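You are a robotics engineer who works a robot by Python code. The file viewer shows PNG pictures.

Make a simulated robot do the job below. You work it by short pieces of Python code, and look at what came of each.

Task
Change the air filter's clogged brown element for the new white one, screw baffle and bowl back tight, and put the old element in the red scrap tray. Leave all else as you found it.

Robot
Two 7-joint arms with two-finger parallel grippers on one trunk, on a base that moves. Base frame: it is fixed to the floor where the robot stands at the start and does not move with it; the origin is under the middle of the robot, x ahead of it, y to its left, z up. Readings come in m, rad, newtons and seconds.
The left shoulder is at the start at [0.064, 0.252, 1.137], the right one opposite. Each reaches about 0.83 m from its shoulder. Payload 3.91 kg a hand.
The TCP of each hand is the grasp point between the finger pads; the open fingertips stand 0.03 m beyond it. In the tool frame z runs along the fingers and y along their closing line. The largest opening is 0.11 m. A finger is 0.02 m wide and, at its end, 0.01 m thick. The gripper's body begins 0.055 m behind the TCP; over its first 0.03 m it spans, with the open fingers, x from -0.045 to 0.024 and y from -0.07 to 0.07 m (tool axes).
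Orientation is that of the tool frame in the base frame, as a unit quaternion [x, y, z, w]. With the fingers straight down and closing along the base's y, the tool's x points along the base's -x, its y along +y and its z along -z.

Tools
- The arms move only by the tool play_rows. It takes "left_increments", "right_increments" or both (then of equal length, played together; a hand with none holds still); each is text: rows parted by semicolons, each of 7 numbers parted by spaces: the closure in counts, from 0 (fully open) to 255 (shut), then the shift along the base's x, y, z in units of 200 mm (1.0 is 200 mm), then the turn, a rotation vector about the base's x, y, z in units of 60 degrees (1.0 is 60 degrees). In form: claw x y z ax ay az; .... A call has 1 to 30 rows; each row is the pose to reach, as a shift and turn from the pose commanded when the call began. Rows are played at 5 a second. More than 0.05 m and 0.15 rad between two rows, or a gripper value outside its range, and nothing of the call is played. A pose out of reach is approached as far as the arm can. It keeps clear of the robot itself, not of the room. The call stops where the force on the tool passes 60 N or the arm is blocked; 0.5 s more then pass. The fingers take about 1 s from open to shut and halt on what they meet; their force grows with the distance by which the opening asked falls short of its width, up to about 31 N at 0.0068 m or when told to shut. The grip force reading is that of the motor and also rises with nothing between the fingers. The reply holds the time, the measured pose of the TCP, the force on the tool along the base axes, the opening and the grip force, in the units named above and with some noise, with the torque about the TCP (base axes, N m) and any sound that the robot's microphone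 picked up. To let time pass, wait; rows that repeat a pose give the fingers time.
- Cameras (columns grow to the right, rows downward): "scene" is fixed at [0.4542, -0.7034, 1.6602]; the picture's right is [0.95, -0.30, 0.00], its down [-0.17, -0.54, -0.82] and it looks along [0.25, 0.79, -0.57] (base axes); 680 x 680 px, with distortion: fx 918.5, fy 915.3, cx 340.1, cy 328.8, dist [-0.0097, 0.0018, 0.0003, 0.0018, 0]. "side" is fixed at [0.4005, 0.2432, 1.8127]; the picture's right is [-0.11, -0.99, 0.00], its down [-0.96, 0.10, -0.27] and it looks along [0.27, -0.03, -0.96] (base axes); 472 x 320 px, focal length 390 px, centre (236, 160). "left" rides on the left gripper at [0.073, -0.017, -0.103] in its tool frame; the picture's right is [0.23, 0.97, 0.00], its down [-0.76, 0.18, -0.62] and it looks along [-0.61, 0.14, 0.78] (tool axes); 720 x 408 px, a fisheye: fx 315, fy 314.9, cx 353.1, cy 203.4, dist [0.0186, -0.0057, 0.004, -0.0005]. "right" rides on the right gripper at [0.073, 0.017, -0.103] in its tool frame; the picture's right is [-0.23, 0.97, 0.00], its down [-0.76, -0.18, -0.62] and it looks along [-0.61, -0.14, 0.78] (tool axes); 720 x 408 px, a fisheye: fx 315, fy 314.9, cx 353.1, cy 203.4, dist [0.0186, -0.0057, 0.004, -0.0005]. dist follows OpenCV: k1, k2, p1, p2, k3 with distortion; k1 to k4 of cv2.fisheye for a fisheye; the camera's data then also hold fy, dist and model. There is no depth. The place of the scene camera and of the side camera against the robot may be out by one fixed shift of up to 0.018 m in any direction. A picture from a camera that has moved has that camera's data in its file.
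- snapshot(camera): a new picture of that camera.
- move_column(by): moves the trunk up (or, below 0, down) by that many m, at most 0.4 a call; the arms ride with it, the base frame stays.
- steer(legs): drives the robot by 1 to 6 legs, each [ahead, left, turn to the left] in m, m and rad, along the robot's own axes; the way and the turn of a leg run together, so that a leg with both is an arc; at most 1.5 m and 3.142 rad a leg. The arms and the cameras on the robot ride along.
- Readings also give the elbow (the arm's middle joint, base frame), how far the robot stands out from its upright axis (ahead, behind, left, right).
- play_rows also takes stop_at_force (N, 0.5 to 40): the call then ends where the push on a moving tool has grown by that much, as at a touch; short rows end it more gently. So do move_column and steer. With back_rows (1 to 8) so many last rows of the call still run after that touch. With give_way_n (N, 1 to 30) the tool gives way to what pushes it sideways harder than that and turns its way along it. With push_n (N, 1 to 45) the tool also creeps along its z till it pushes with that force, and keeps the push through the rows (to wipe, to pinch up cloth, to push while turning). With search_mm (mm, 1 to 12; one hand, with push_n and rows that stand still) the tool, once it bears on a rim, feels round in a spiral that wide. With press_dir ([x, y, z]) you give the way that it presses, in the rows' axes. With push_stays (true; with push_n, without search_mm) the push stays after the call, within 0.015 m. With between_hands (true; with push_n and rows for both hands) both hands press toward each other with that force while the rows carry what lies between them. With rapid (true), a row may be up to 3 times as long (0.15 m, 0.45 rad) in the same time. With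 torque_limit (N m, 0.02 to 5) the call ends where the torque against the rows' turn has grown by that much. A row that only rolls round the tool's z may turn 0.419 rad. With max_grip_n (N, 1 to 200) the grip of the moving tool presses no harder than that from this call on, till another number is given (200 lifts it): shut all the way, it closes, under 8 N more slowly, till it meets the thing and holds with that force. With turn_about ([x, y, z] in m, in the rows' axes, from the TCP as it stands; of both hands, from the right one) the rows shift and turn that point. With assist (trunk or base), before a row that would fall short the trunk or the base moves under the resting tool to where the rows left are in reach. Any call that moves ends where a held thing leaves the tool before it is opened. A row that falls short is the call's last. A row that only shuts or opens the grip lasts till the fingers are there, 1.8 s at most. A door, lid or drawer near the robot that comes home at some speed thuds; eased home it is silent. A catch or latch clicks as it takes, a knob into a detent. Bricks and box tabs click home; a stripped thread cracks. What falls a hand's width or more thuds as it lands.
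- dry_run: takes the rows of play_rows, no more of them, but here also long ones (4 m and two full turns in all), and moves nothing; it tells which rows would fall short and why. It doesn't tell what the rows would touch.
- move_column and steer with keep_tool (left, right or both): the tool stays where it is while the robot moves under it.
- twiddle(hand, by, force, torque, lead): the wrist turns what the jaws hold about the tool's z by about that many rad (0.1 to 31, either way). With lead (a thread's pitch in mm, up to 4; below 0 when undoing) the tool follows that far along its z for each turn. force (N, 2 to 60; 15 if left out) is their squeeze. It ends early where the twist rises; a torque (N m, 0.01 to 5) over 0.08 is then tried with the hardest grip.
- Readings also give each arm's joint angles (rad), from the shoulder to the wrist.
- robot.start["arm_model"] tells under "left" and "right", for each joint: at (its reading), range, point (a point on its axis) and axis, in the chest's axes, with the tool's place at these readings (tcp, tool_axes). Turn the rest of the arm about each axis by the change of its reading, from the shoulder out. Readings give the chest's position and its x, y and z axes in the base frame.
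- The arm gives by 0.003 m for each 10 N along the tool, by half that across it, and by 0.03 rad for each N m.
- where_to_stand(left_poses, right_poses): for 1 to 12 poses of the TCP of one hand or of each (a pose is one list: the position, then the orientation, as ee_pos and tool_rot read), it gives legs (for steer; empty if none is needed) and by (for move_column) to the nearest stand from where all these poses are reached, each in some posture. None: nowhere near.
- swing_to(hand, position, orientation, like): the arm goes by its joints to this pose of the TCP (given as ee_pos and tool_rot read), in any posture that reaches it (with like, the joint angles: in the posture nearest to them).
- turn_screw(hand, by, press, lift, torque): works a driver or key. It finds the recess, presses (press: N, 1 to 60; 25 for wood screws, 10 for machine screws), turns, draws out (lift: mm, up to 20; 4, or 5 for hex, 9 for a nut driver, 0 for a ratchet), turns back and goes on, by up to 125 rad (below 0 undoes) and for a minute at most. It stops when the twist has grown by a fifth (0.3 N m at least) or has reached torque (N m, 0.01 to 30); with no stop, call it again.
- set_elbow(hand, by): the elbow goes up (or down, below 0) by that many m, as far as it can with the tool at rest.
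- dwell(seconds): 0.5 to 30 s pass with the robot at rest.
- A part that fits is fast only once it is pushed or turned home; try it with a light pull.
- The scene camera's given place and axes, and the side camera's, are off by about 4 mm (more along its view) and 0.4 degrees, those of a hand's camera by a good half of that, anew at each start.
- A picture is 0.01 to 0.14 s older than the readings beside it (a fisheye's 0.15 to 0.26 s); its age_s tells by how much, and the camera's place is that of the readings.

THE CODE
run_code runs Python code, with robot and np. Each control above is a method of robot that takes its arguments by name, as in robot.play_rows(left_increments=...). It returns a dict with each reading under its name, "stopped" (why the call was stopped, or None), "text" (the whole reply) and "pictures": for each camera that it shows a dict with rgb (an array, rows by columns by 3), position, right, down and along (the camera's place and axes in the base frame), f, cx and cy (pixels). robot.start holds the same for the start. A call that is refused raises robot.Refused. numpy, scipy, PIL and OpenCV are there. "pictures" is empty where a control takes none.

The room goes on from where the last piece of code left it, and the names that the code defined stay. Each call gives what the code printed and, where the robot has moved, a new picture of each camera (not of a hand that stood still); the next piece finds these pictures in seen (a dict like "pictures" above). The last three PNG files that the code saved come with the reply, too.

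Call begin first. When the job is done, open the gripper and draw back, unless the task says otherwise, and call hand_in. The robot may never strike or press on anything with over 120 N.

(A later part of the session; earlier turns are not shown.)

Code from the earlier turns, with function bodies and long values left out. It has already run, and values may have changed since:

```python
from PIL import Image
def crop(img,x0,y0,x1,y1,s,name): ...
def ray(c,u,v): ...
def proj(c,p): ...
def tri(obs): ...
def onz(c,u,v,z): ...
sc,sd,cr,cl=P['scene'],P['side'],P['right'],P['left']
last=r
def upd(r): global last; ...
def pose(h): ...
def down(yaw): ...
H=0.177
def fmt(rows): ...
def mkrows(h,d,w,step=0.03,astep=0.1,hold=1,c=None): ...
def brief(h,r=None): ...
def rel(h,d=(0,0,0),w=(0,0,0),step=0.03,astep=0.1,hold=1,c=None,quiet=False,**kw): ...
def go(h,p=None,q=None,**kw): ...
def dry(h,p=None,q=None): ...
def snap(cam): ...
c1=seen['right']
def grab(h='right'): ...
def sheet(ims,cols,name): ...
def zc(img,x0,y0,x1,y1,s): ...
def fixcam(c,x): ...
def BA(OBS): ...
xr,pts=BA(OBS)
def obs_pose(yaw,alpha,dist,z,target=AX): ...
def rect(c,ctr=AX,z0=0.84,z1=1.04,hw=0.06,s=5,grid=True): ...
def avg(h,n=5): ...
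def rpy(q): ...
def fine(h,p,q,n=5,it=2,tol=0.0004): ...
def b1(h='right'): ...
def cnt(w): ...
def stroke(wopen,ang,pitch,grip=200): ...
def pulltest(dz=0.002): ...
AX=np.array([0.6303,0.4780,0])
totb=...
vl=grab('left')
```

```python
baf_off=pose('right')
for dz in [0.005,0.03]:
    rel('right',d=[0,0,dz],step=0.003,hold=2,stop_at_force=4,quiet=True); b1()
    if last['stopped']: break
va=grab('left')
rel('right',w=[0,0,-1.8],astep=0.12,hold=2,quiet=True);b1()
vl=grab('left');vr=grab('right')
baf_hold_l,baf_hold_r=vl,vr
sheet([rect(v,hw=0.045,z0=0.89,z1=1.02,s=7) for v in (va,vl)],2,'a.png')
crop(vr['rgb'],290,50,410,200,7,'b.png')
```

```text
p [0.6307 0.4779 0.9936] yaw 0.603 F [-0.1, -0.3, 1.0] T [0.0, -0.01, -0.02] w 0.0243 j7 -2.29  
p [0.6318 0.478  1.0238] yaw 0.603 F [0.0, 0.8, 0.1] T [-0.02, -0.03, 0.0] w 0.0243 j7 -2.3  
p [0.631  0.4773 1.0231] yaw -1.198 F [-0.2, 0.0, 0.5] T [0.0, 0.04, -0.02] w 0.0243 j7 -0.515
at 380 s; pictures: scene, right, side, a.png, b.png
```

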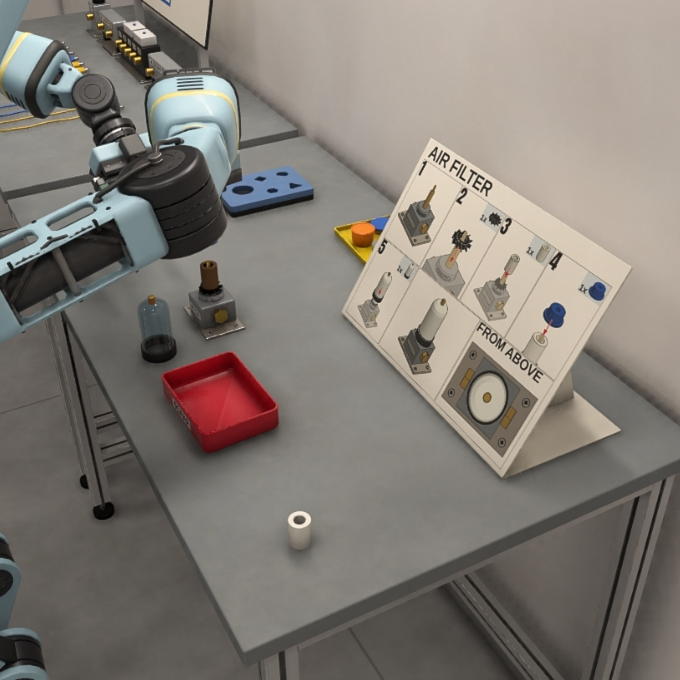

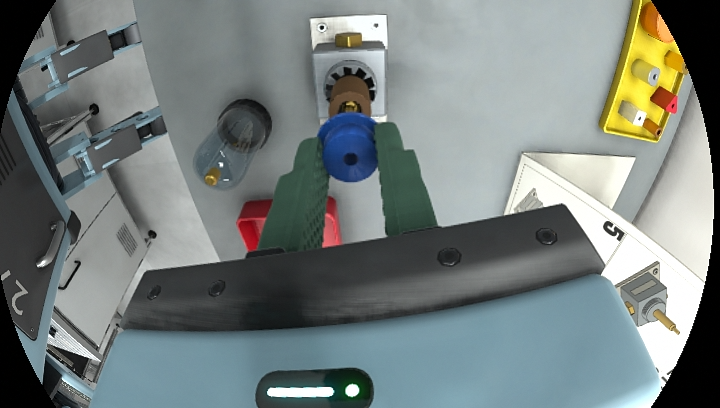

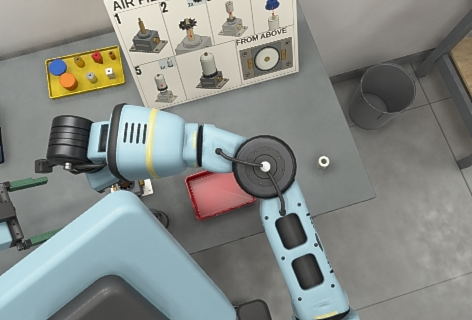

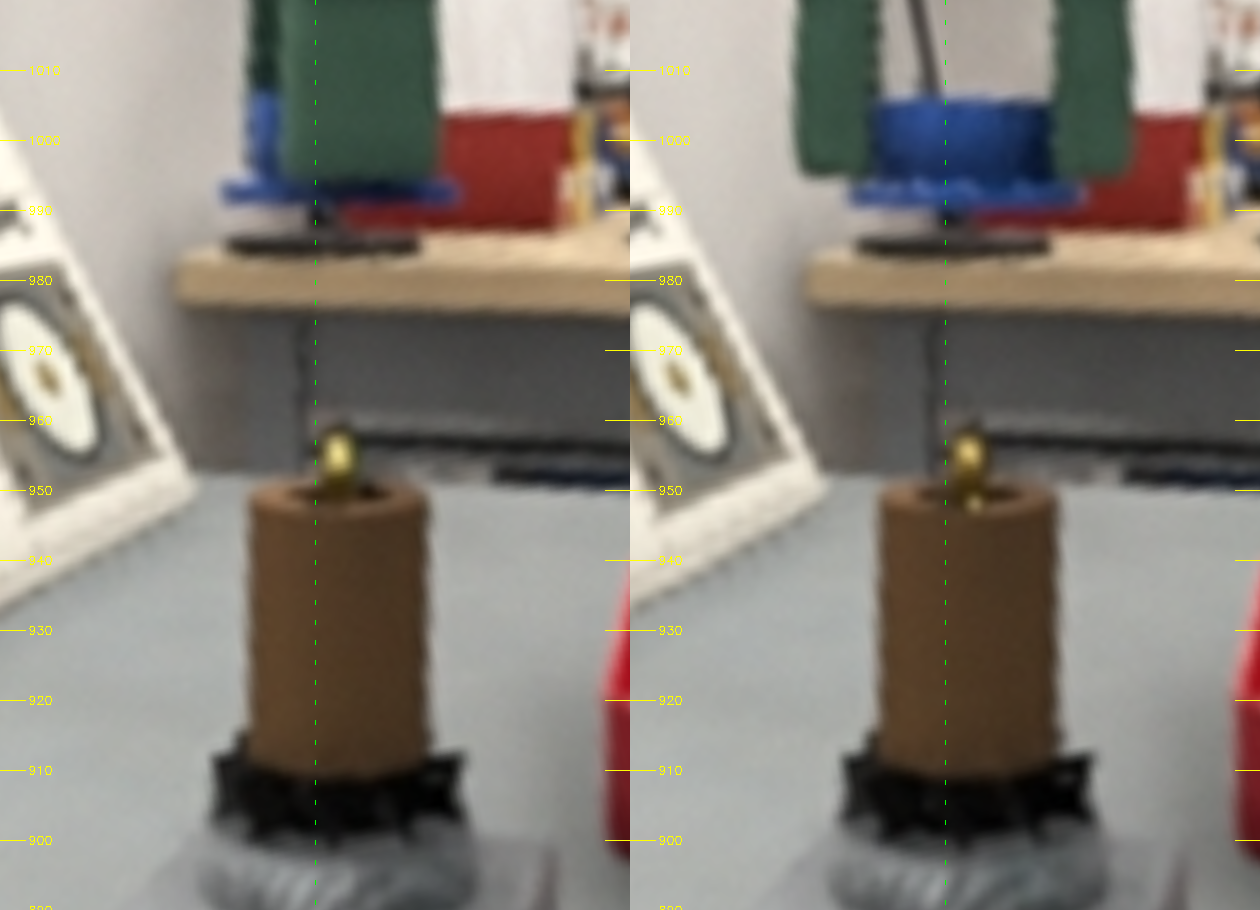

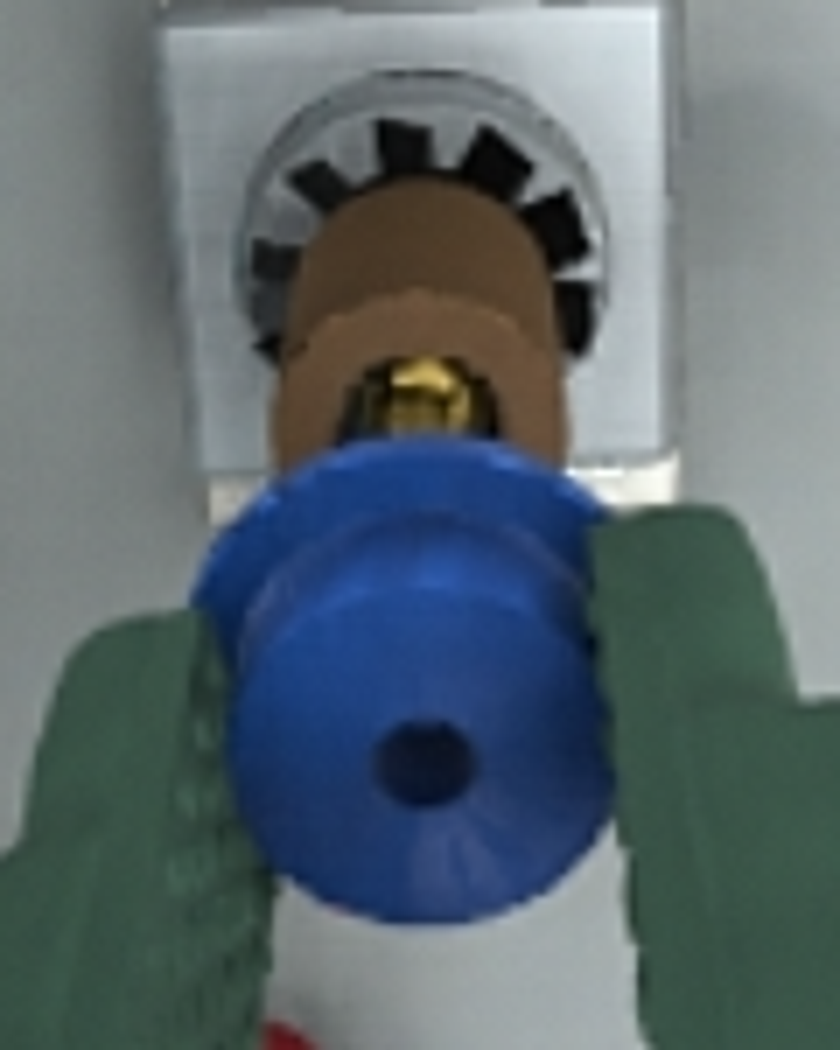

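```python
BAF=np.array([0.71,0.345,0])
dry('right',BAF+[0,0,0.88],down(H))
go('right',BAF+[0,0,1.02],down(H),step=0.02,astep=0.12,hold=1,quiet=True);b1()
go('right',BAF+[0,0,0.90],down(H),step=0.015,hold=2,quiet=True);b1()
print(last['right_elbow'],last['right_joint angles'])
r=rel('right',d=[0,0,-0.026],step=0.0012,hold=1,stop_at_force=2.5,quiet=True);b1()
upd(robot.dwell(seconds=0.5)); b1()
baf_put=pose('right')
```

```text
every row is in reach
p [0.7088 0.3453 1.0218] yaw 0.174 F [0.3, 0.0, -0.4] T [-0.02, -0.01, 0.03] w 0.0243 j7 -2.112  
p [0.7106 0.3449 0.8988] yaw 0.178 F [0.8, -0.5, 0.7] T [0.0, -0.01, -0.03] w 0.0243 j7 -2.115  
[0.5737, 0.0759, 1.1282] [1.991, 0.344, -1.684, 1.372, -1.578, 1.44, -2.115]
p [0.7111 0.345  0.8834] yaw 0.178 F [-0.2, 0.4, 0.2] T [-0.03, -0.04, 0.04] w 0.0243 j7 -2.119 stopped in row 16 (right hand): the force on the tool changed by as much as was asked; the commanded pose now lies on the row's line, as far along as the tool got 
p [0.7111 0.345  0.8834] yaw 0.178 F [-0.3, 0.1, 0.9] T [-0.02, 0.0, 0.01] w 0.0243 j7 -2.119
at 389 s; pictures: scene, right, side
```

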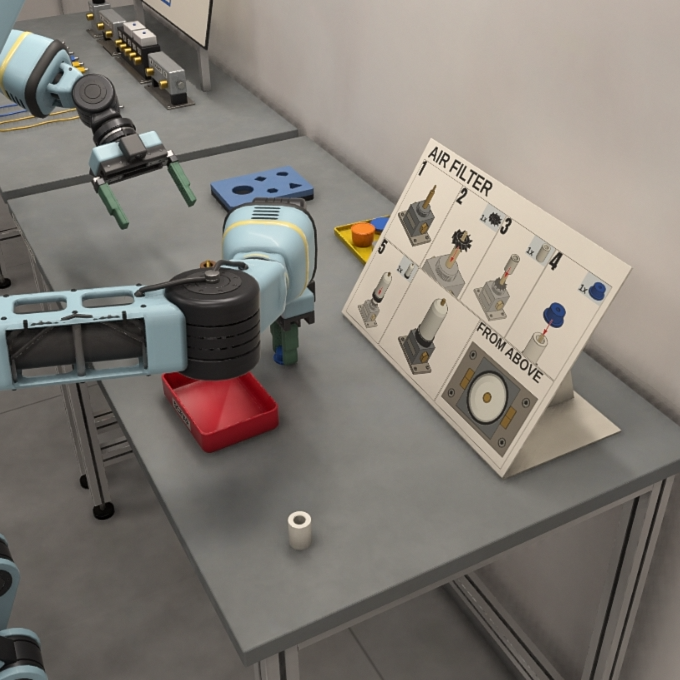

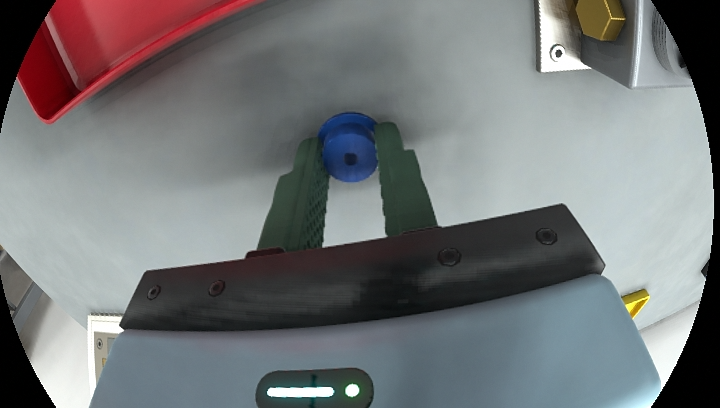

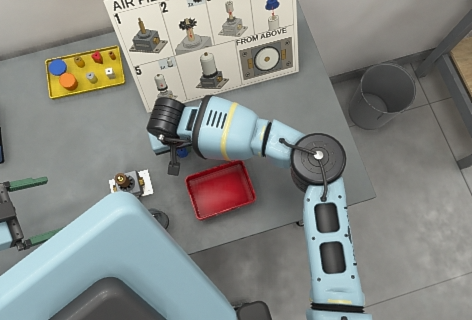

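```python
rel('right',c=cnt(0.045),hold=4,quiet=True);b1()
baf_open=grab('right')
rel('right',d=[0,0,0.14],step=0.02,hold=1,quiet=True);b1()
go('right',AX+[0,0,1.02],down(-1.2),step=0.02,astep=0.12,hold=2,quiet=True);b1()
ve=grab('right')
go('right',AX+[0,0,0.957],down(-1.2),step=0.006,hold=3,stop_at_force=4,quiet=True);b1()
vl=grab('left');vr=grab('right')
Image.fromarray(rect(vl,hw=0.06,z0=0.88,z1=1.02,s=7)).save('a.png')
crop(ve['rgb'],290,40,410,160,7,'b.png')
```

```text
p [0.7112 0.345  0.8834] yaw 0.178 F [0.2, -0.2, -0.1] T [-0.03, -0.03, 0.02] w 0.0454 j7 -2.119  
p [0.7101 0.3459 1.0238] yaw 0.178 F [-0.4, 0.2, -0.9] T [-0.03, -0.01, 0.0] w 0.0454 j7 -2.122  
p [0.6313 0.4786 1.0177] yaw -1.201 F [-0.6, -0.2, 0.4] T [0.01, 0.0, 0.0] w 0.0454 j7 -0.511  
p [0.6303 0.4768 0.958 ] yaw -1.198 F [0.6, -0.3, 0.1] T [0.01, 0.01, -0.01] w 0.0454 j7 -0.494
at 400 s; pictures: scene, right, side, a.png, b.png
```

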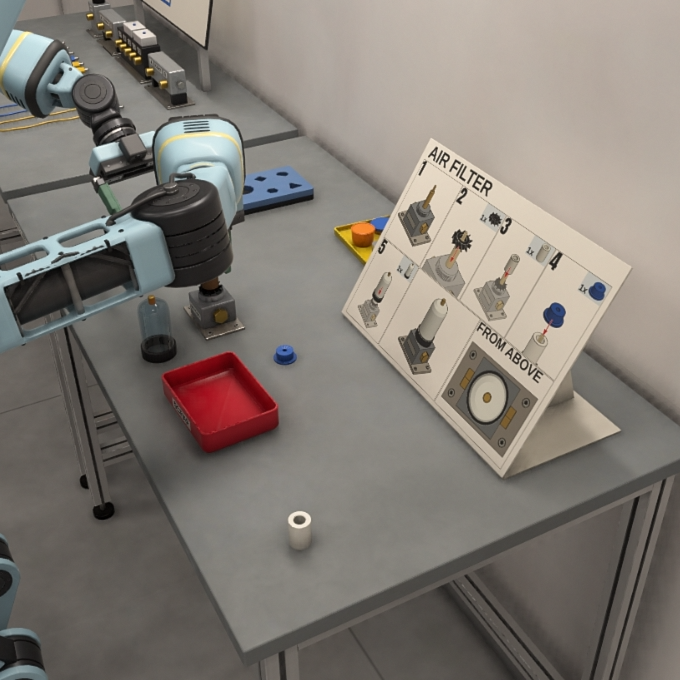

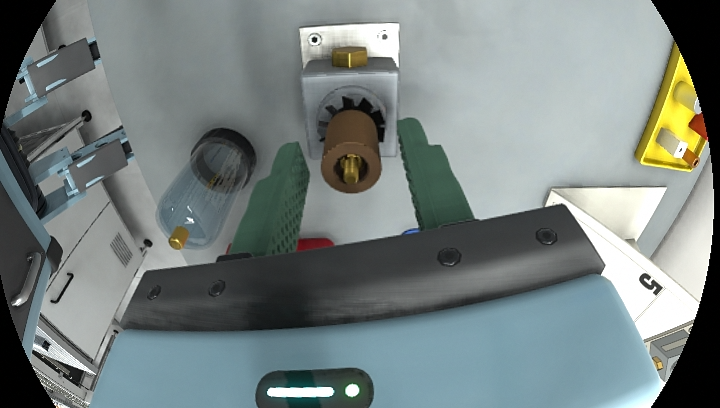

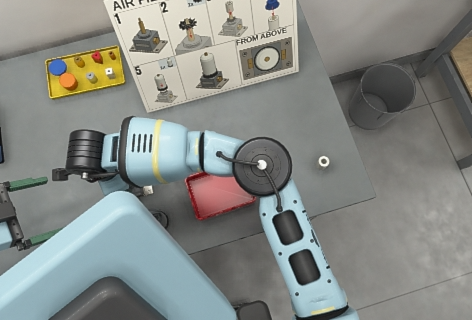

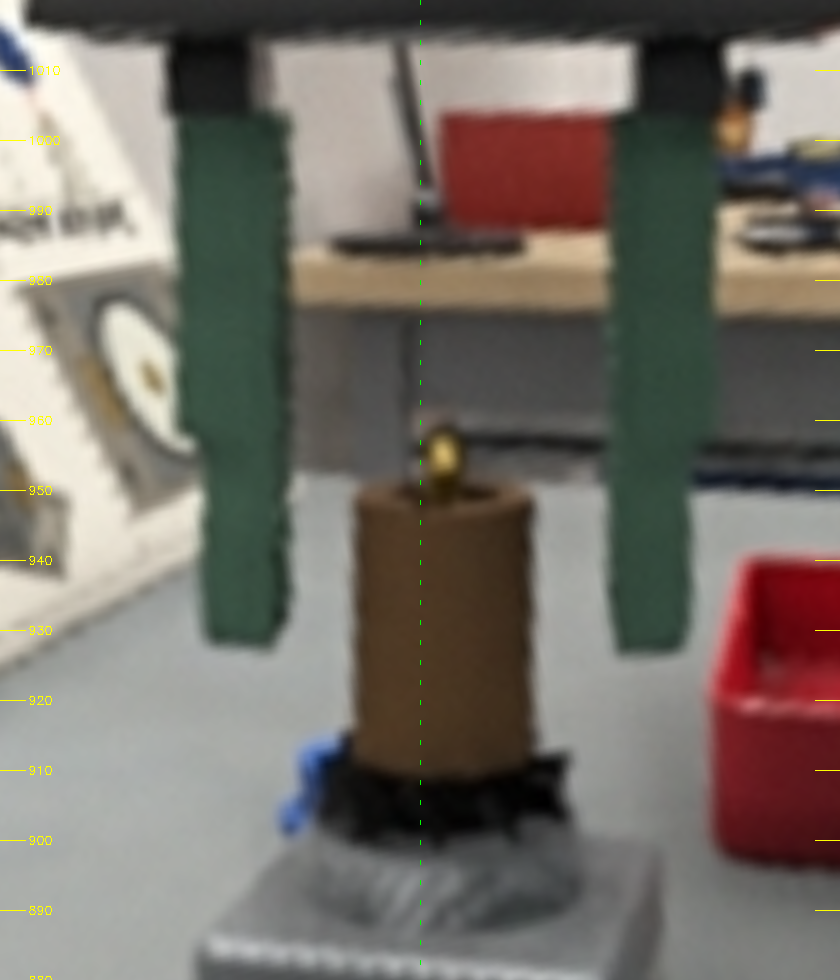

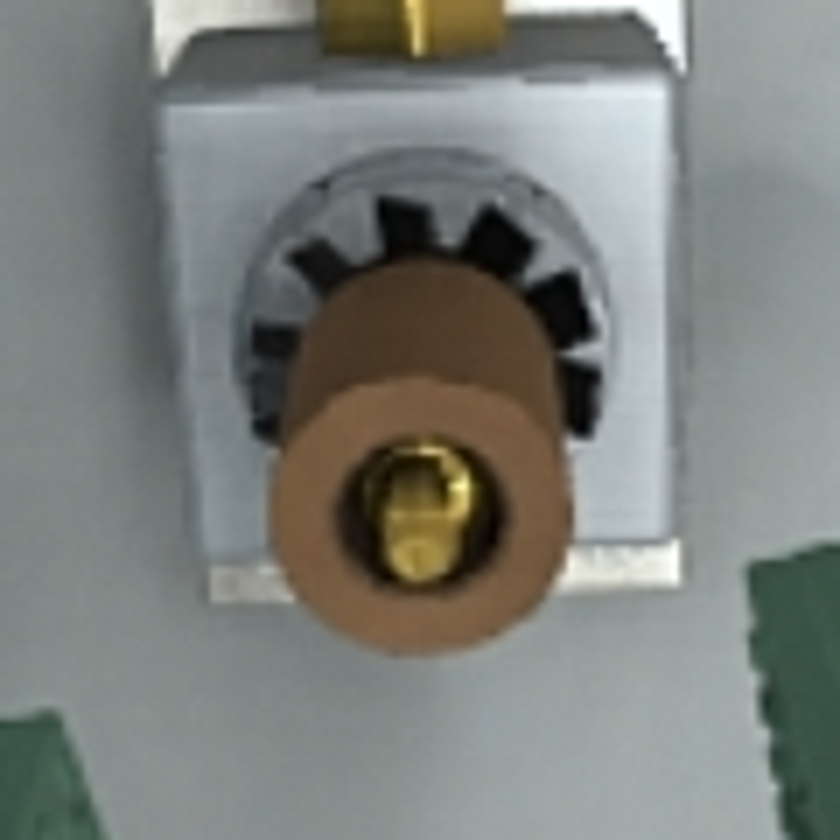

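```python
rel('right',d=[0.0005,0.0005,-0.001],hold=2,quiet=True);b1()
rel('right',c=255,hold=6,max_grip_n=12,quiet=True);b1()
el_pose=pose('right'); el_r=grab('right'); el_l=grab('left')
for dz in [0.004,0.02,0.045]:
    rel('right',d=[0,0,dz],step=0.003,hold=2,stop_at_force=5,quiet=True); b1()
    if last['stopped']: break
vl=grab('left');vr=grab('right'); el_hold_r=vr; el_hold_l=vl
Image.fromarray(rect(vl,hw=0.06,z0=0.88,z1=1.04,s=6)).save('a.png')
crop(vr['rgb'],290,50,410,200,7,'b.png')
```

```text
p [0.6303 0.4768 0.9582] yaw -1.198 F [0.0, -0.5, -0.8] T [0.01, 0.02, 0.05] w 0.0454 j7 -0.494  
p [0.6303 0.4768 0.9582] yaw -1.198 F [-0.3, -0.1, 0.6] T [0.01, 0.01, 0.0] w 0.0244 j7 -0.494  
p [0.629  0.4768 0.9607] yaw -1.198 F [-1.2, -0.1, 0.7] T [-0.02, 0.02, 0.02] w 0.0244 j7 -0.494  
p [0.6307 0.4776 0.9817] yaw -1.198 F [-1.0, 0.3, 0.1] T [-0.02, 0.01, -0.01] w 0.0244 j7 -0.497  
p [0.6296 0.477  1.0257] yaw -1.198 F [0.6, 0.5, 0.8] T [0.03, 0.01, -0.01] w 0.0244 j7 -0.511
at 412 s; pictures: scene, right, side, a.png, b.png
```

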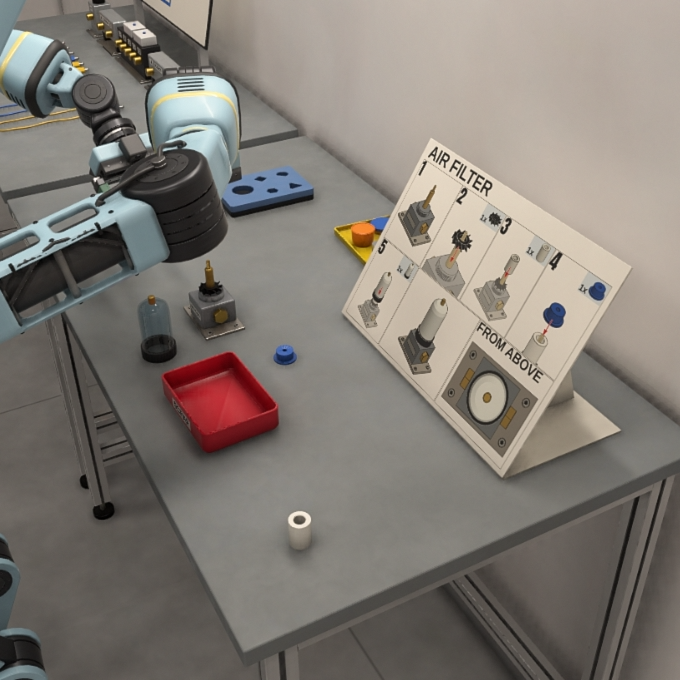

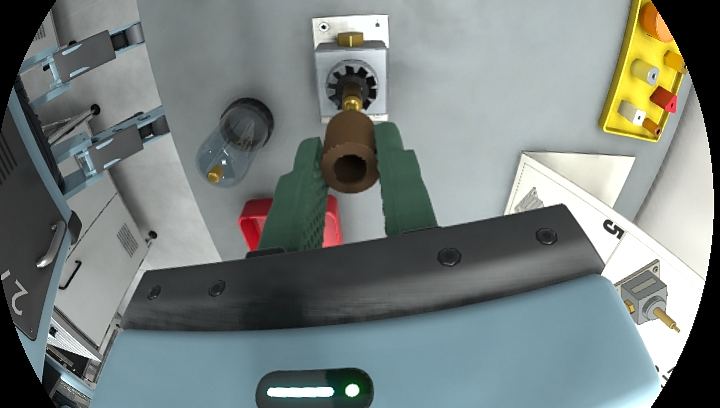

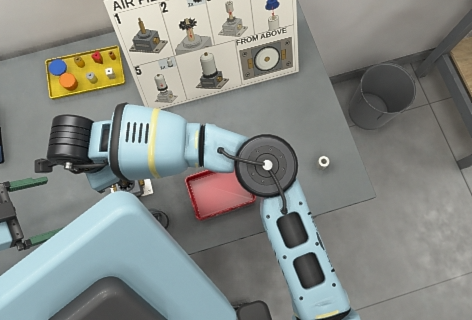

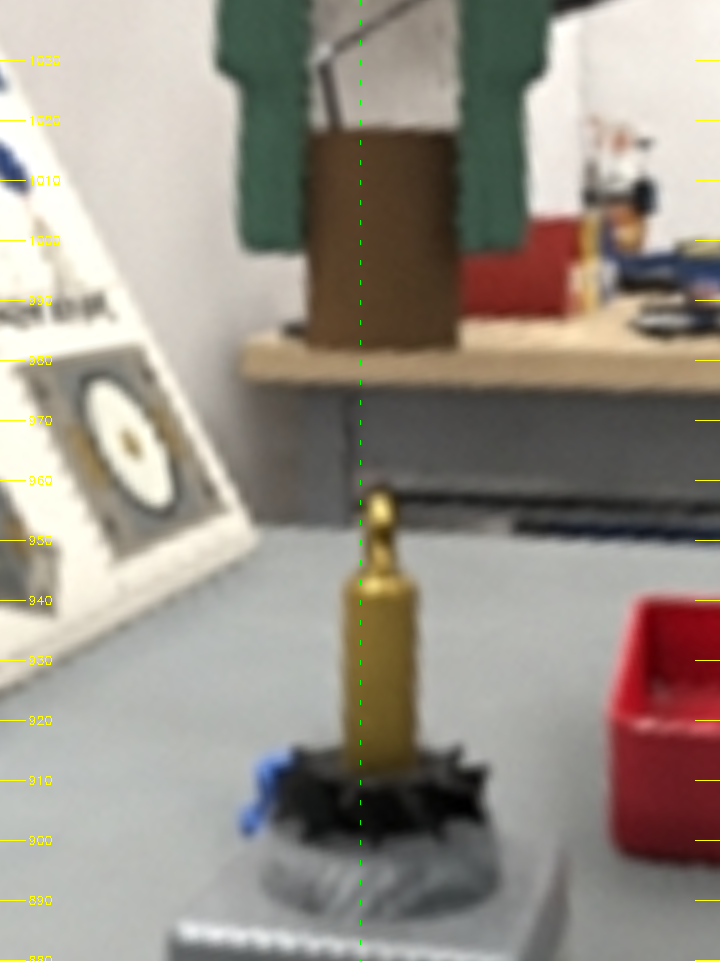

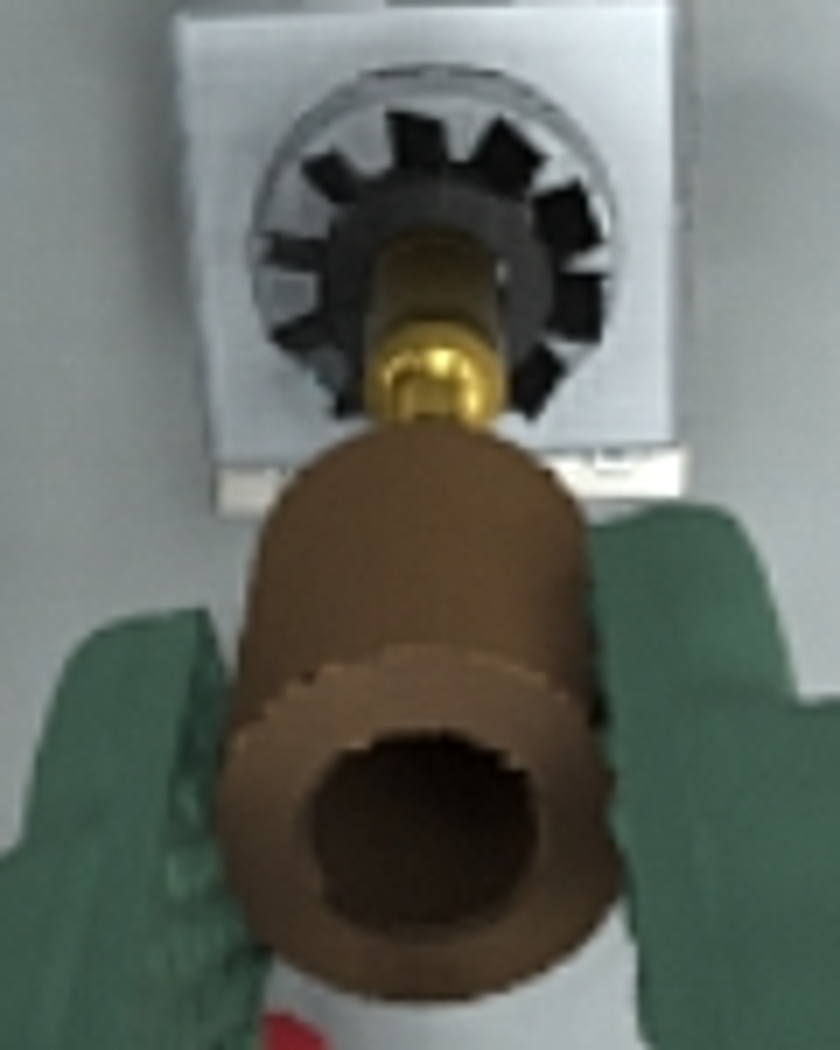

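```python
TR=np.array([0.588,0.257,0])
go('right',TR+[0,0,1.03],down(H),step=0.02,astep=0.12,hold=2,quiet=True);b1()
vt=grab('right')
print('tray rim corners',[onz(fixcam(c1,xr),u,v,0.885) for u,v in [(176,70),(273,28),(298,100),(207,134)]])
go('right',TR+[0,0,0.915],down(H),step=0.01,hold=2,stop_at_force=4,quiet=True);b1()
if not last['stopped']:
    r=rel('right',d=[0,0,-0.027],step=0.0012,hold=1,stop_at_force=2.5,quiet=True);b1()
Image.fromarray(vt['rgb']).save('a.png')
```

```text
p [0.5887 0.2571 1.0316] yaw 0.176 F [0.9, -0.9, -0.1] T [0.01, -0.02, 0.0] w 0.0244 j7 -1.808  
tray rim corners [array([0.5554, 0.1815, 0.885 ]), array([0.5249, 0.3273, 0.885 ]), array([0.6237, 0.3457, 0.885 ]), array([0.6588, 0.2016, 0.885 ])]
p [0.5884 0.2571 0.9155] yaw 0.174 F [0.9, -0.1, 0.0] T [0.01, -0.01, 0.0] w 0.0244 j7 -1.798  
p [0.5883 0.2576 0.8991] yaw 0.174 F [-0.3, -0.4, -0.3] T [0.04, -0.02, -0.01] w 0.0244 j7 -1.796 stopped in row 15 (right hand): the force on the tool changed by as much as was asked; the commanded pose now lies on the row's line, as far along as the tool got
at 425 s; pictures: scene, right, side, a.png
```

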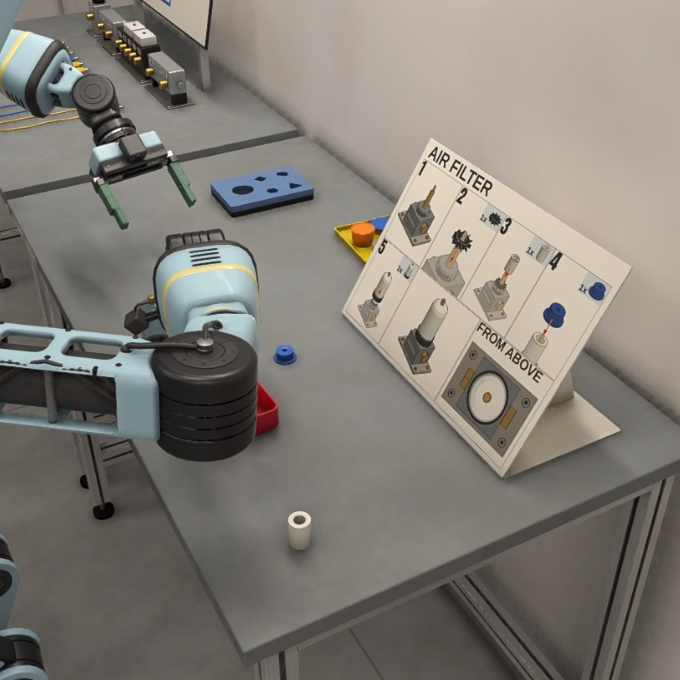

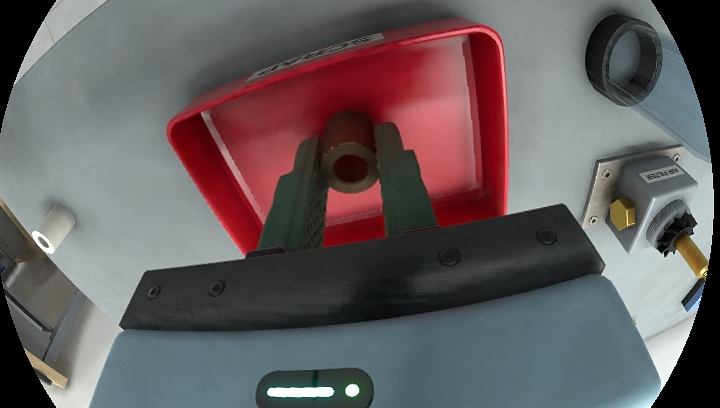

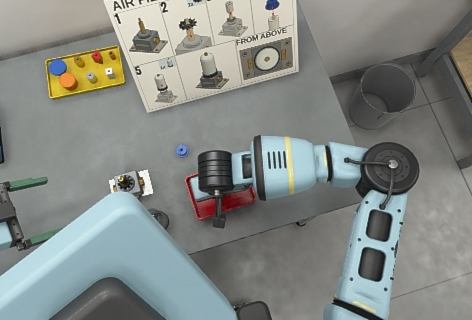

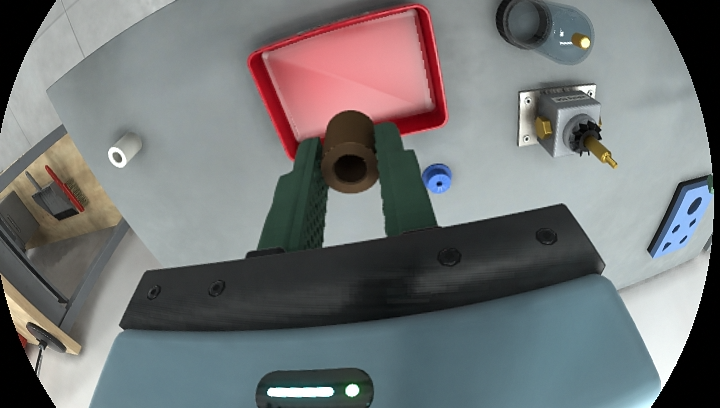

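```python
rel('right',c=cnt(0.05),hold=4,quiet=True);b1()
rel('right',d=[0,0,0.09],step=0.015,hold=1,quiet=True);b1()
W=tri([(fixcam(vt,xr),117,157),(fixcam(cr,xr),375,183),(fixcam(c1,xr),105,136)]);print(W)
W=np.array([W[0][0],W[0][1],0])
dry('right',W+[0,0,0.95],down(H))
go('right',W+[0,0,0.97],down(H),step=0.02,hold=2,quiet=True);b1()
print(last['right_elbow'],last['right_joint angles'])
vw=grab('right')
crop(vw['rgb'],290,40,410,160,7,'b.png')
```

```text
p [0.5883 0.2576 0.8991] yaw 0.174 F [0.6, 0.3, -1.1] T [-0.02, 0.0, 0.01] w 0.0504 j7 -1.796  
p [0.5874 0.2566 0.991 ] yaw 0.174 F [0.1, 0.8, -0.3] T [0.0, -0.01, 0.04] w 0.0504 j7 -1.798  
(array([ 0.6346, -0.0034,  0.8844]), [0.0007, 0.0025, 0.0029])
every row is in reach
p [ 0.6349 -0.0035  0.9688] yaw 0.174 F [-0.6, 0.2, 0.2] T [0.02, 0.0, -0.01] w 0.0504 j7 -2.536  
[0.3953, -0.1993, 1.1482] [2.002, 1.351, -1.518, 1.955, -1.559, 1.604, -2.536]
at 431 s; pictures: scene, right, side, b.png
```

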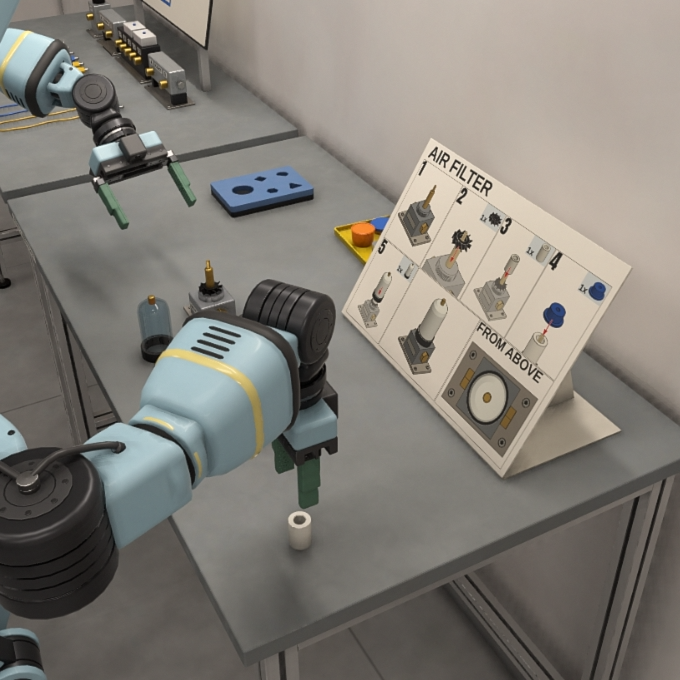

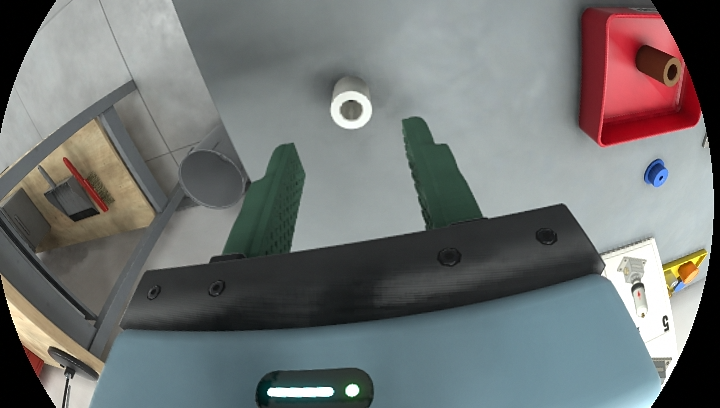

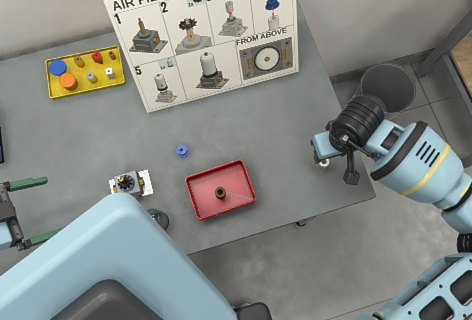

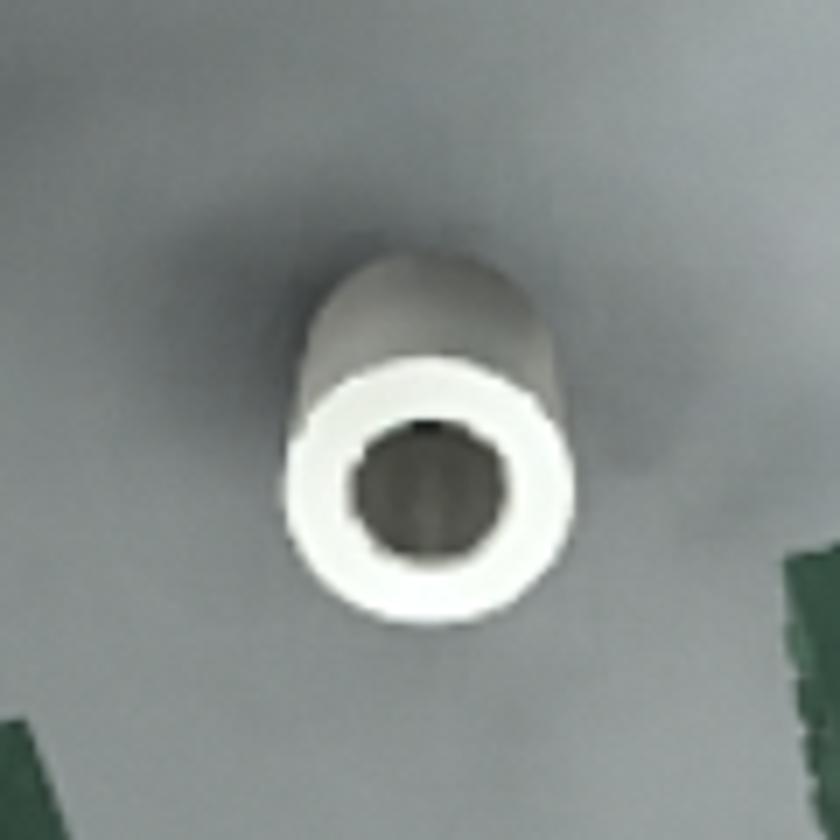

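```python
Wt=onz(fixcam(vw,xr),290+429.5/7-.5,40+490.5/7-.5,0.887);print(Wt)
print('check old',onz(fixcam(ve,xr),290+421.5/7-.5,40+517.5/7-.5,0.9485))
go('right',[Wt[0],Wt[1],0.896],down(H),step=0.006,hold=3,stop_at_force=3,quiet=True);b1()
vr=grab('right')
sheet([zc(v['rgb'],300,90,400,210,6) for v in (el_r,vr)],2,'a.png')
```

```text
[ 0.6342 -0.0014  0.887 ]
check old [0.6306 0.4783 0.9485]
p [0.6349 0.0006 0.8954] yaw 0.184 F [-0.3, 0.4, 0.4] T [0.01, -0.01, -0.01] w 0.0504 j7 -2.536
at 436 s; pictures: scene, right, side, a.png
```

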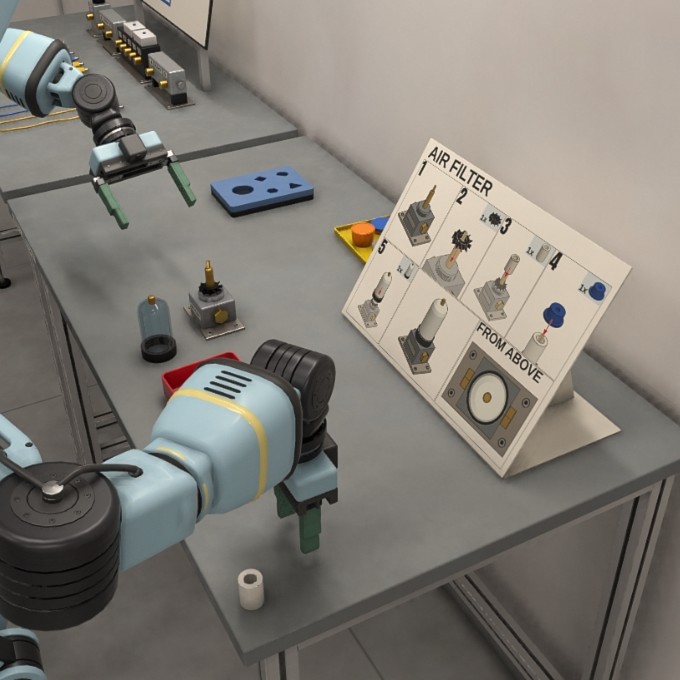

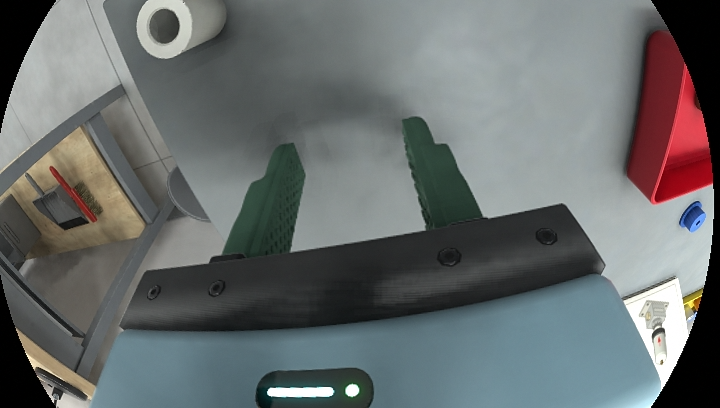

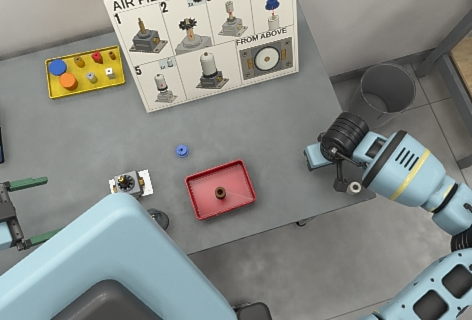

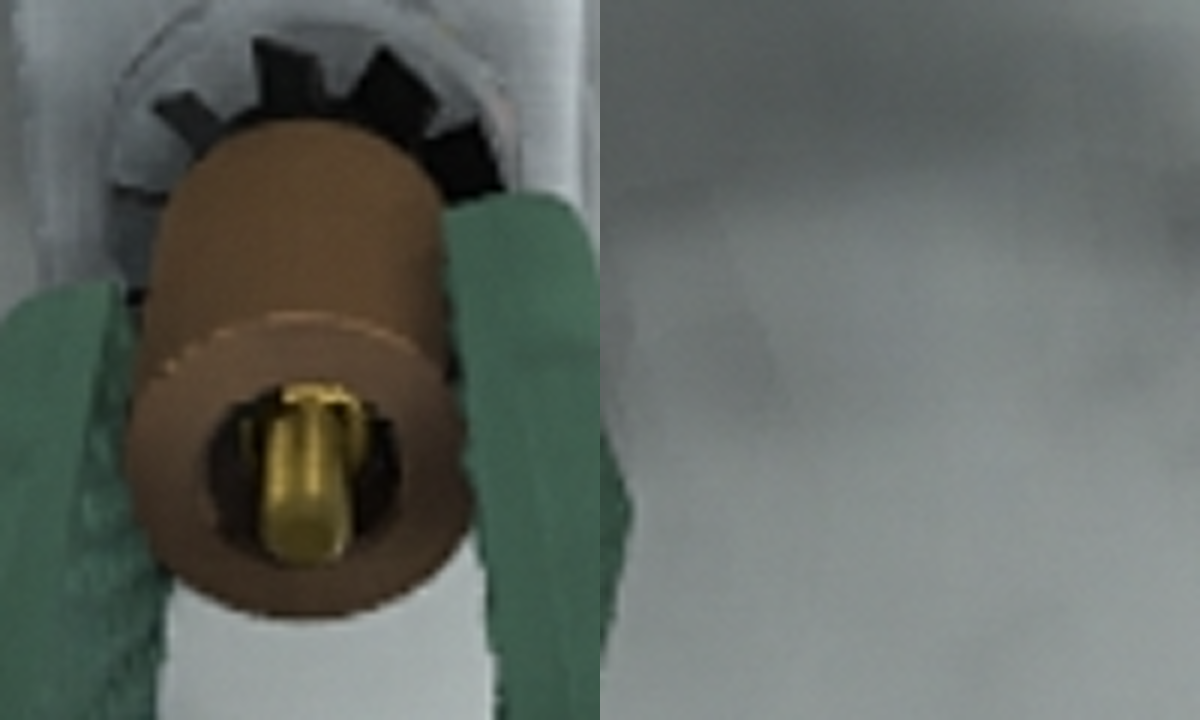

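```python
print(last['text'])
r=rel('right',d=[0,0,0.085],step=0.01,hold=2,stop_at_force=4)
v1=grab('right')
upd(robot.dwell(seconds=3))
v1b=grab('right')
s1=snap('scene');s2=snap('side')
print('from low view',onz(fixcam(vr,xr),164,26,0.887))
print('scene before/after',onz(sc,299.5,518.5,0.887),onz(s1,250,577,0.887))
sheet([v1['rgb'],v1b['rgb']],1,'a.png')
crop(s1['rgb'],210,550,300,640,8,'b.png')
```

```text
clock: 435.5
left_ee_pos: [0.5721, 0.6305, 0.9937]
left_tool_rot: [0.507, 0.742, -0.246, 0.363]
left_contact_force: [-0.3, 0.9, 1.0]
left_mean force: [-0.11, -0.07, -0.15]
left_ft_torque: [0.02, -0.02, 0.02]
left_grip_width: 0.1098
left_grasp_force: 0.0
left_joint angles: [-0.583, 2.053, 0.78, 1.96, 2.616, -0.611, -1.246]
left_elbow: [0.2591, 0.903, 1.2179]
right_ee_pos: [0.6348, 0.0006, 0.8954]
right_tool_rot: [-0.092, 0.996, 0.001, -0.001]
right_contact_force: [-0.1, -0.1, 0.1]
right_mean force: [-0.14, -0.23, -0.03]
right_ft_torque: [0.0, 0.0, -0.02]
right_grip_width: 0.0504
right_grasp_force: 0.0
right_joint angles: [1.857, 1.332, -1.574, 1.941, -1.663, 1.433, -2.536]
right_elbow: [0.3995, -0.1955, 1.1292]
trunk travel left (down, up): [-0.407, 0.108]
robot x, y, heading: [0.1339, 0.3394, 0.181]
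stands out: [0.551, 0.287, 0.616, 0.635]
chest position: [0.1786, 0.3419, 1.1571]
chest axes: [[0.887, 0.1572, -0.4341], [-0.1745, 0.9846, 0.0], [0.4275, 0.0758, 0.9008]]
right t 439.5 p [ 0.6353 -0.0011  0.9797] rpy [ 0.002  -0.0002  0.1842] F [-0.1, -0.1, -0.2] T [0.03, -0.01, -0.01] w 0.0504 g 0.0 j7 -2.538 stop None
    ["right joints allow a turn about the tool's z of: [5.411, -0.349]"]
from low view [ 0.5636 -0.0656  0.887 ]
scene before/after [0.6324 0.0171 0.887 ] [ 0.5594 -0.0491  0.887 ]
at 444 s; pictures: scene, right, side, a.png, b.png
```

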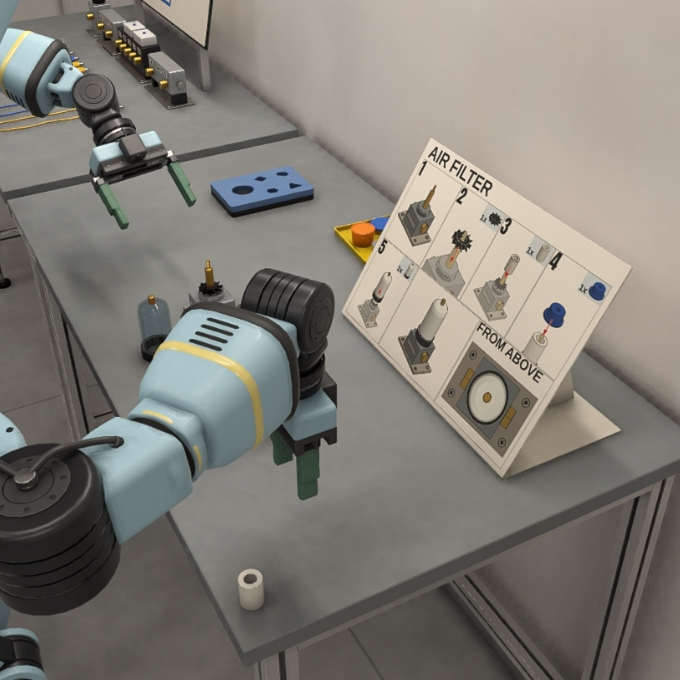

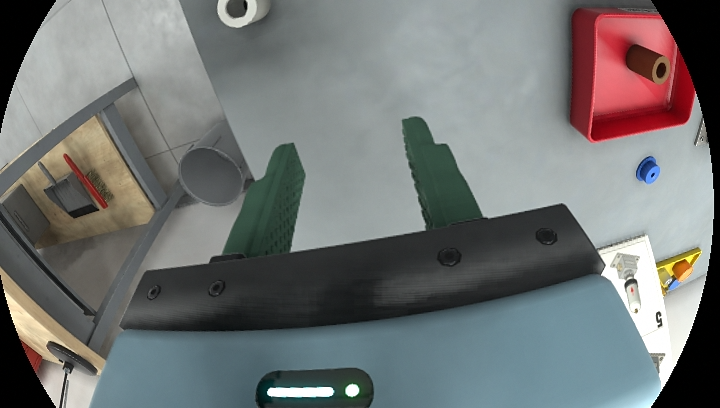

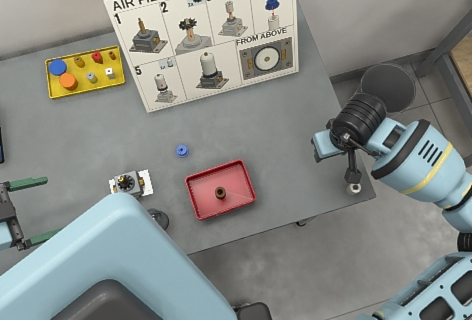

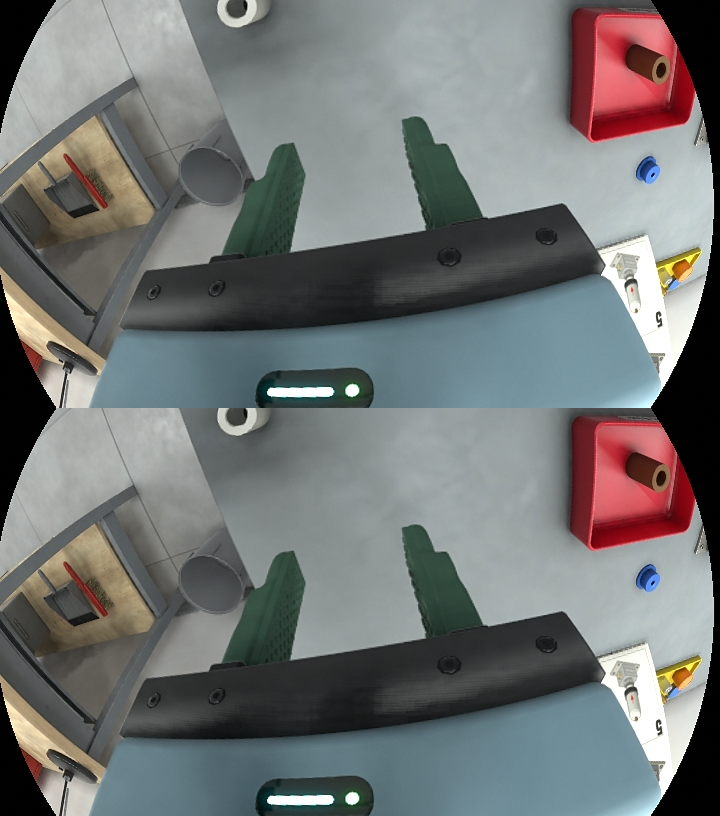

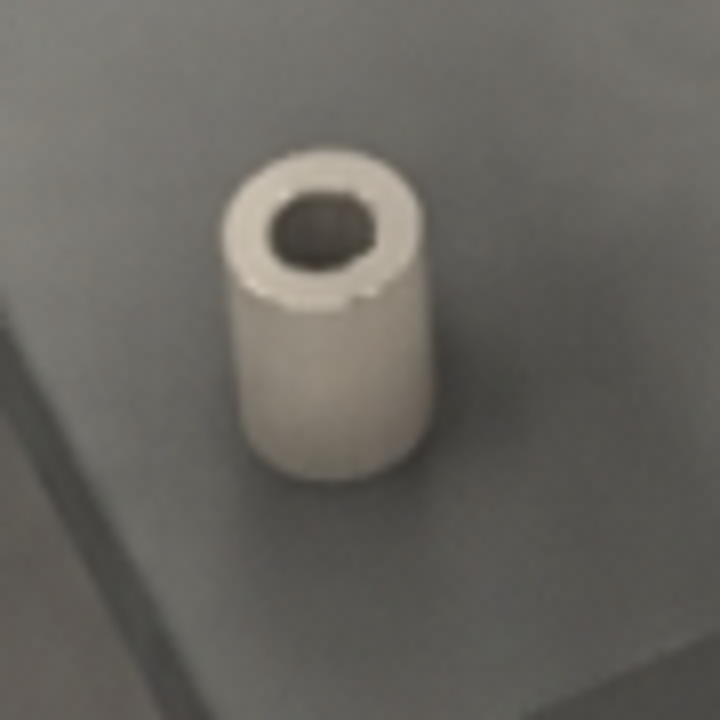

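```python
W=np.array([0.5625,-0.0665,0]); YW=-0.4
dry('right',W+[0,0,0.96],down(YW))
go('right',W+[0,0,0.96],down(YW),step=0.012,astep=0.08,hold=3,quiet=True);b1()
print(last['right_elbow'],last['right_joint angles'])
vw=grab('right')
def findwhite(v):
    g=np.asarray(v['rgb']).astype(float).mean(2)
    return g
crop(vw['rgb'],290,50,410,170,7,'b.png')
```

```text
every row is in reach
p [ 0.5612 -0.0661  0.9603] yaw -0.403 F [0.1, -0.2, -0.8] T [-0.01, -0.03, 0.0] w 0.0504 j7 -2.075  
[0.3027, -0.2304, 1.1461] [1.981, 1.653, -1.497, 2.142, -1.553, 1.592, -2.075]
at 447 s; pictures: scene, right, side, b.png
```

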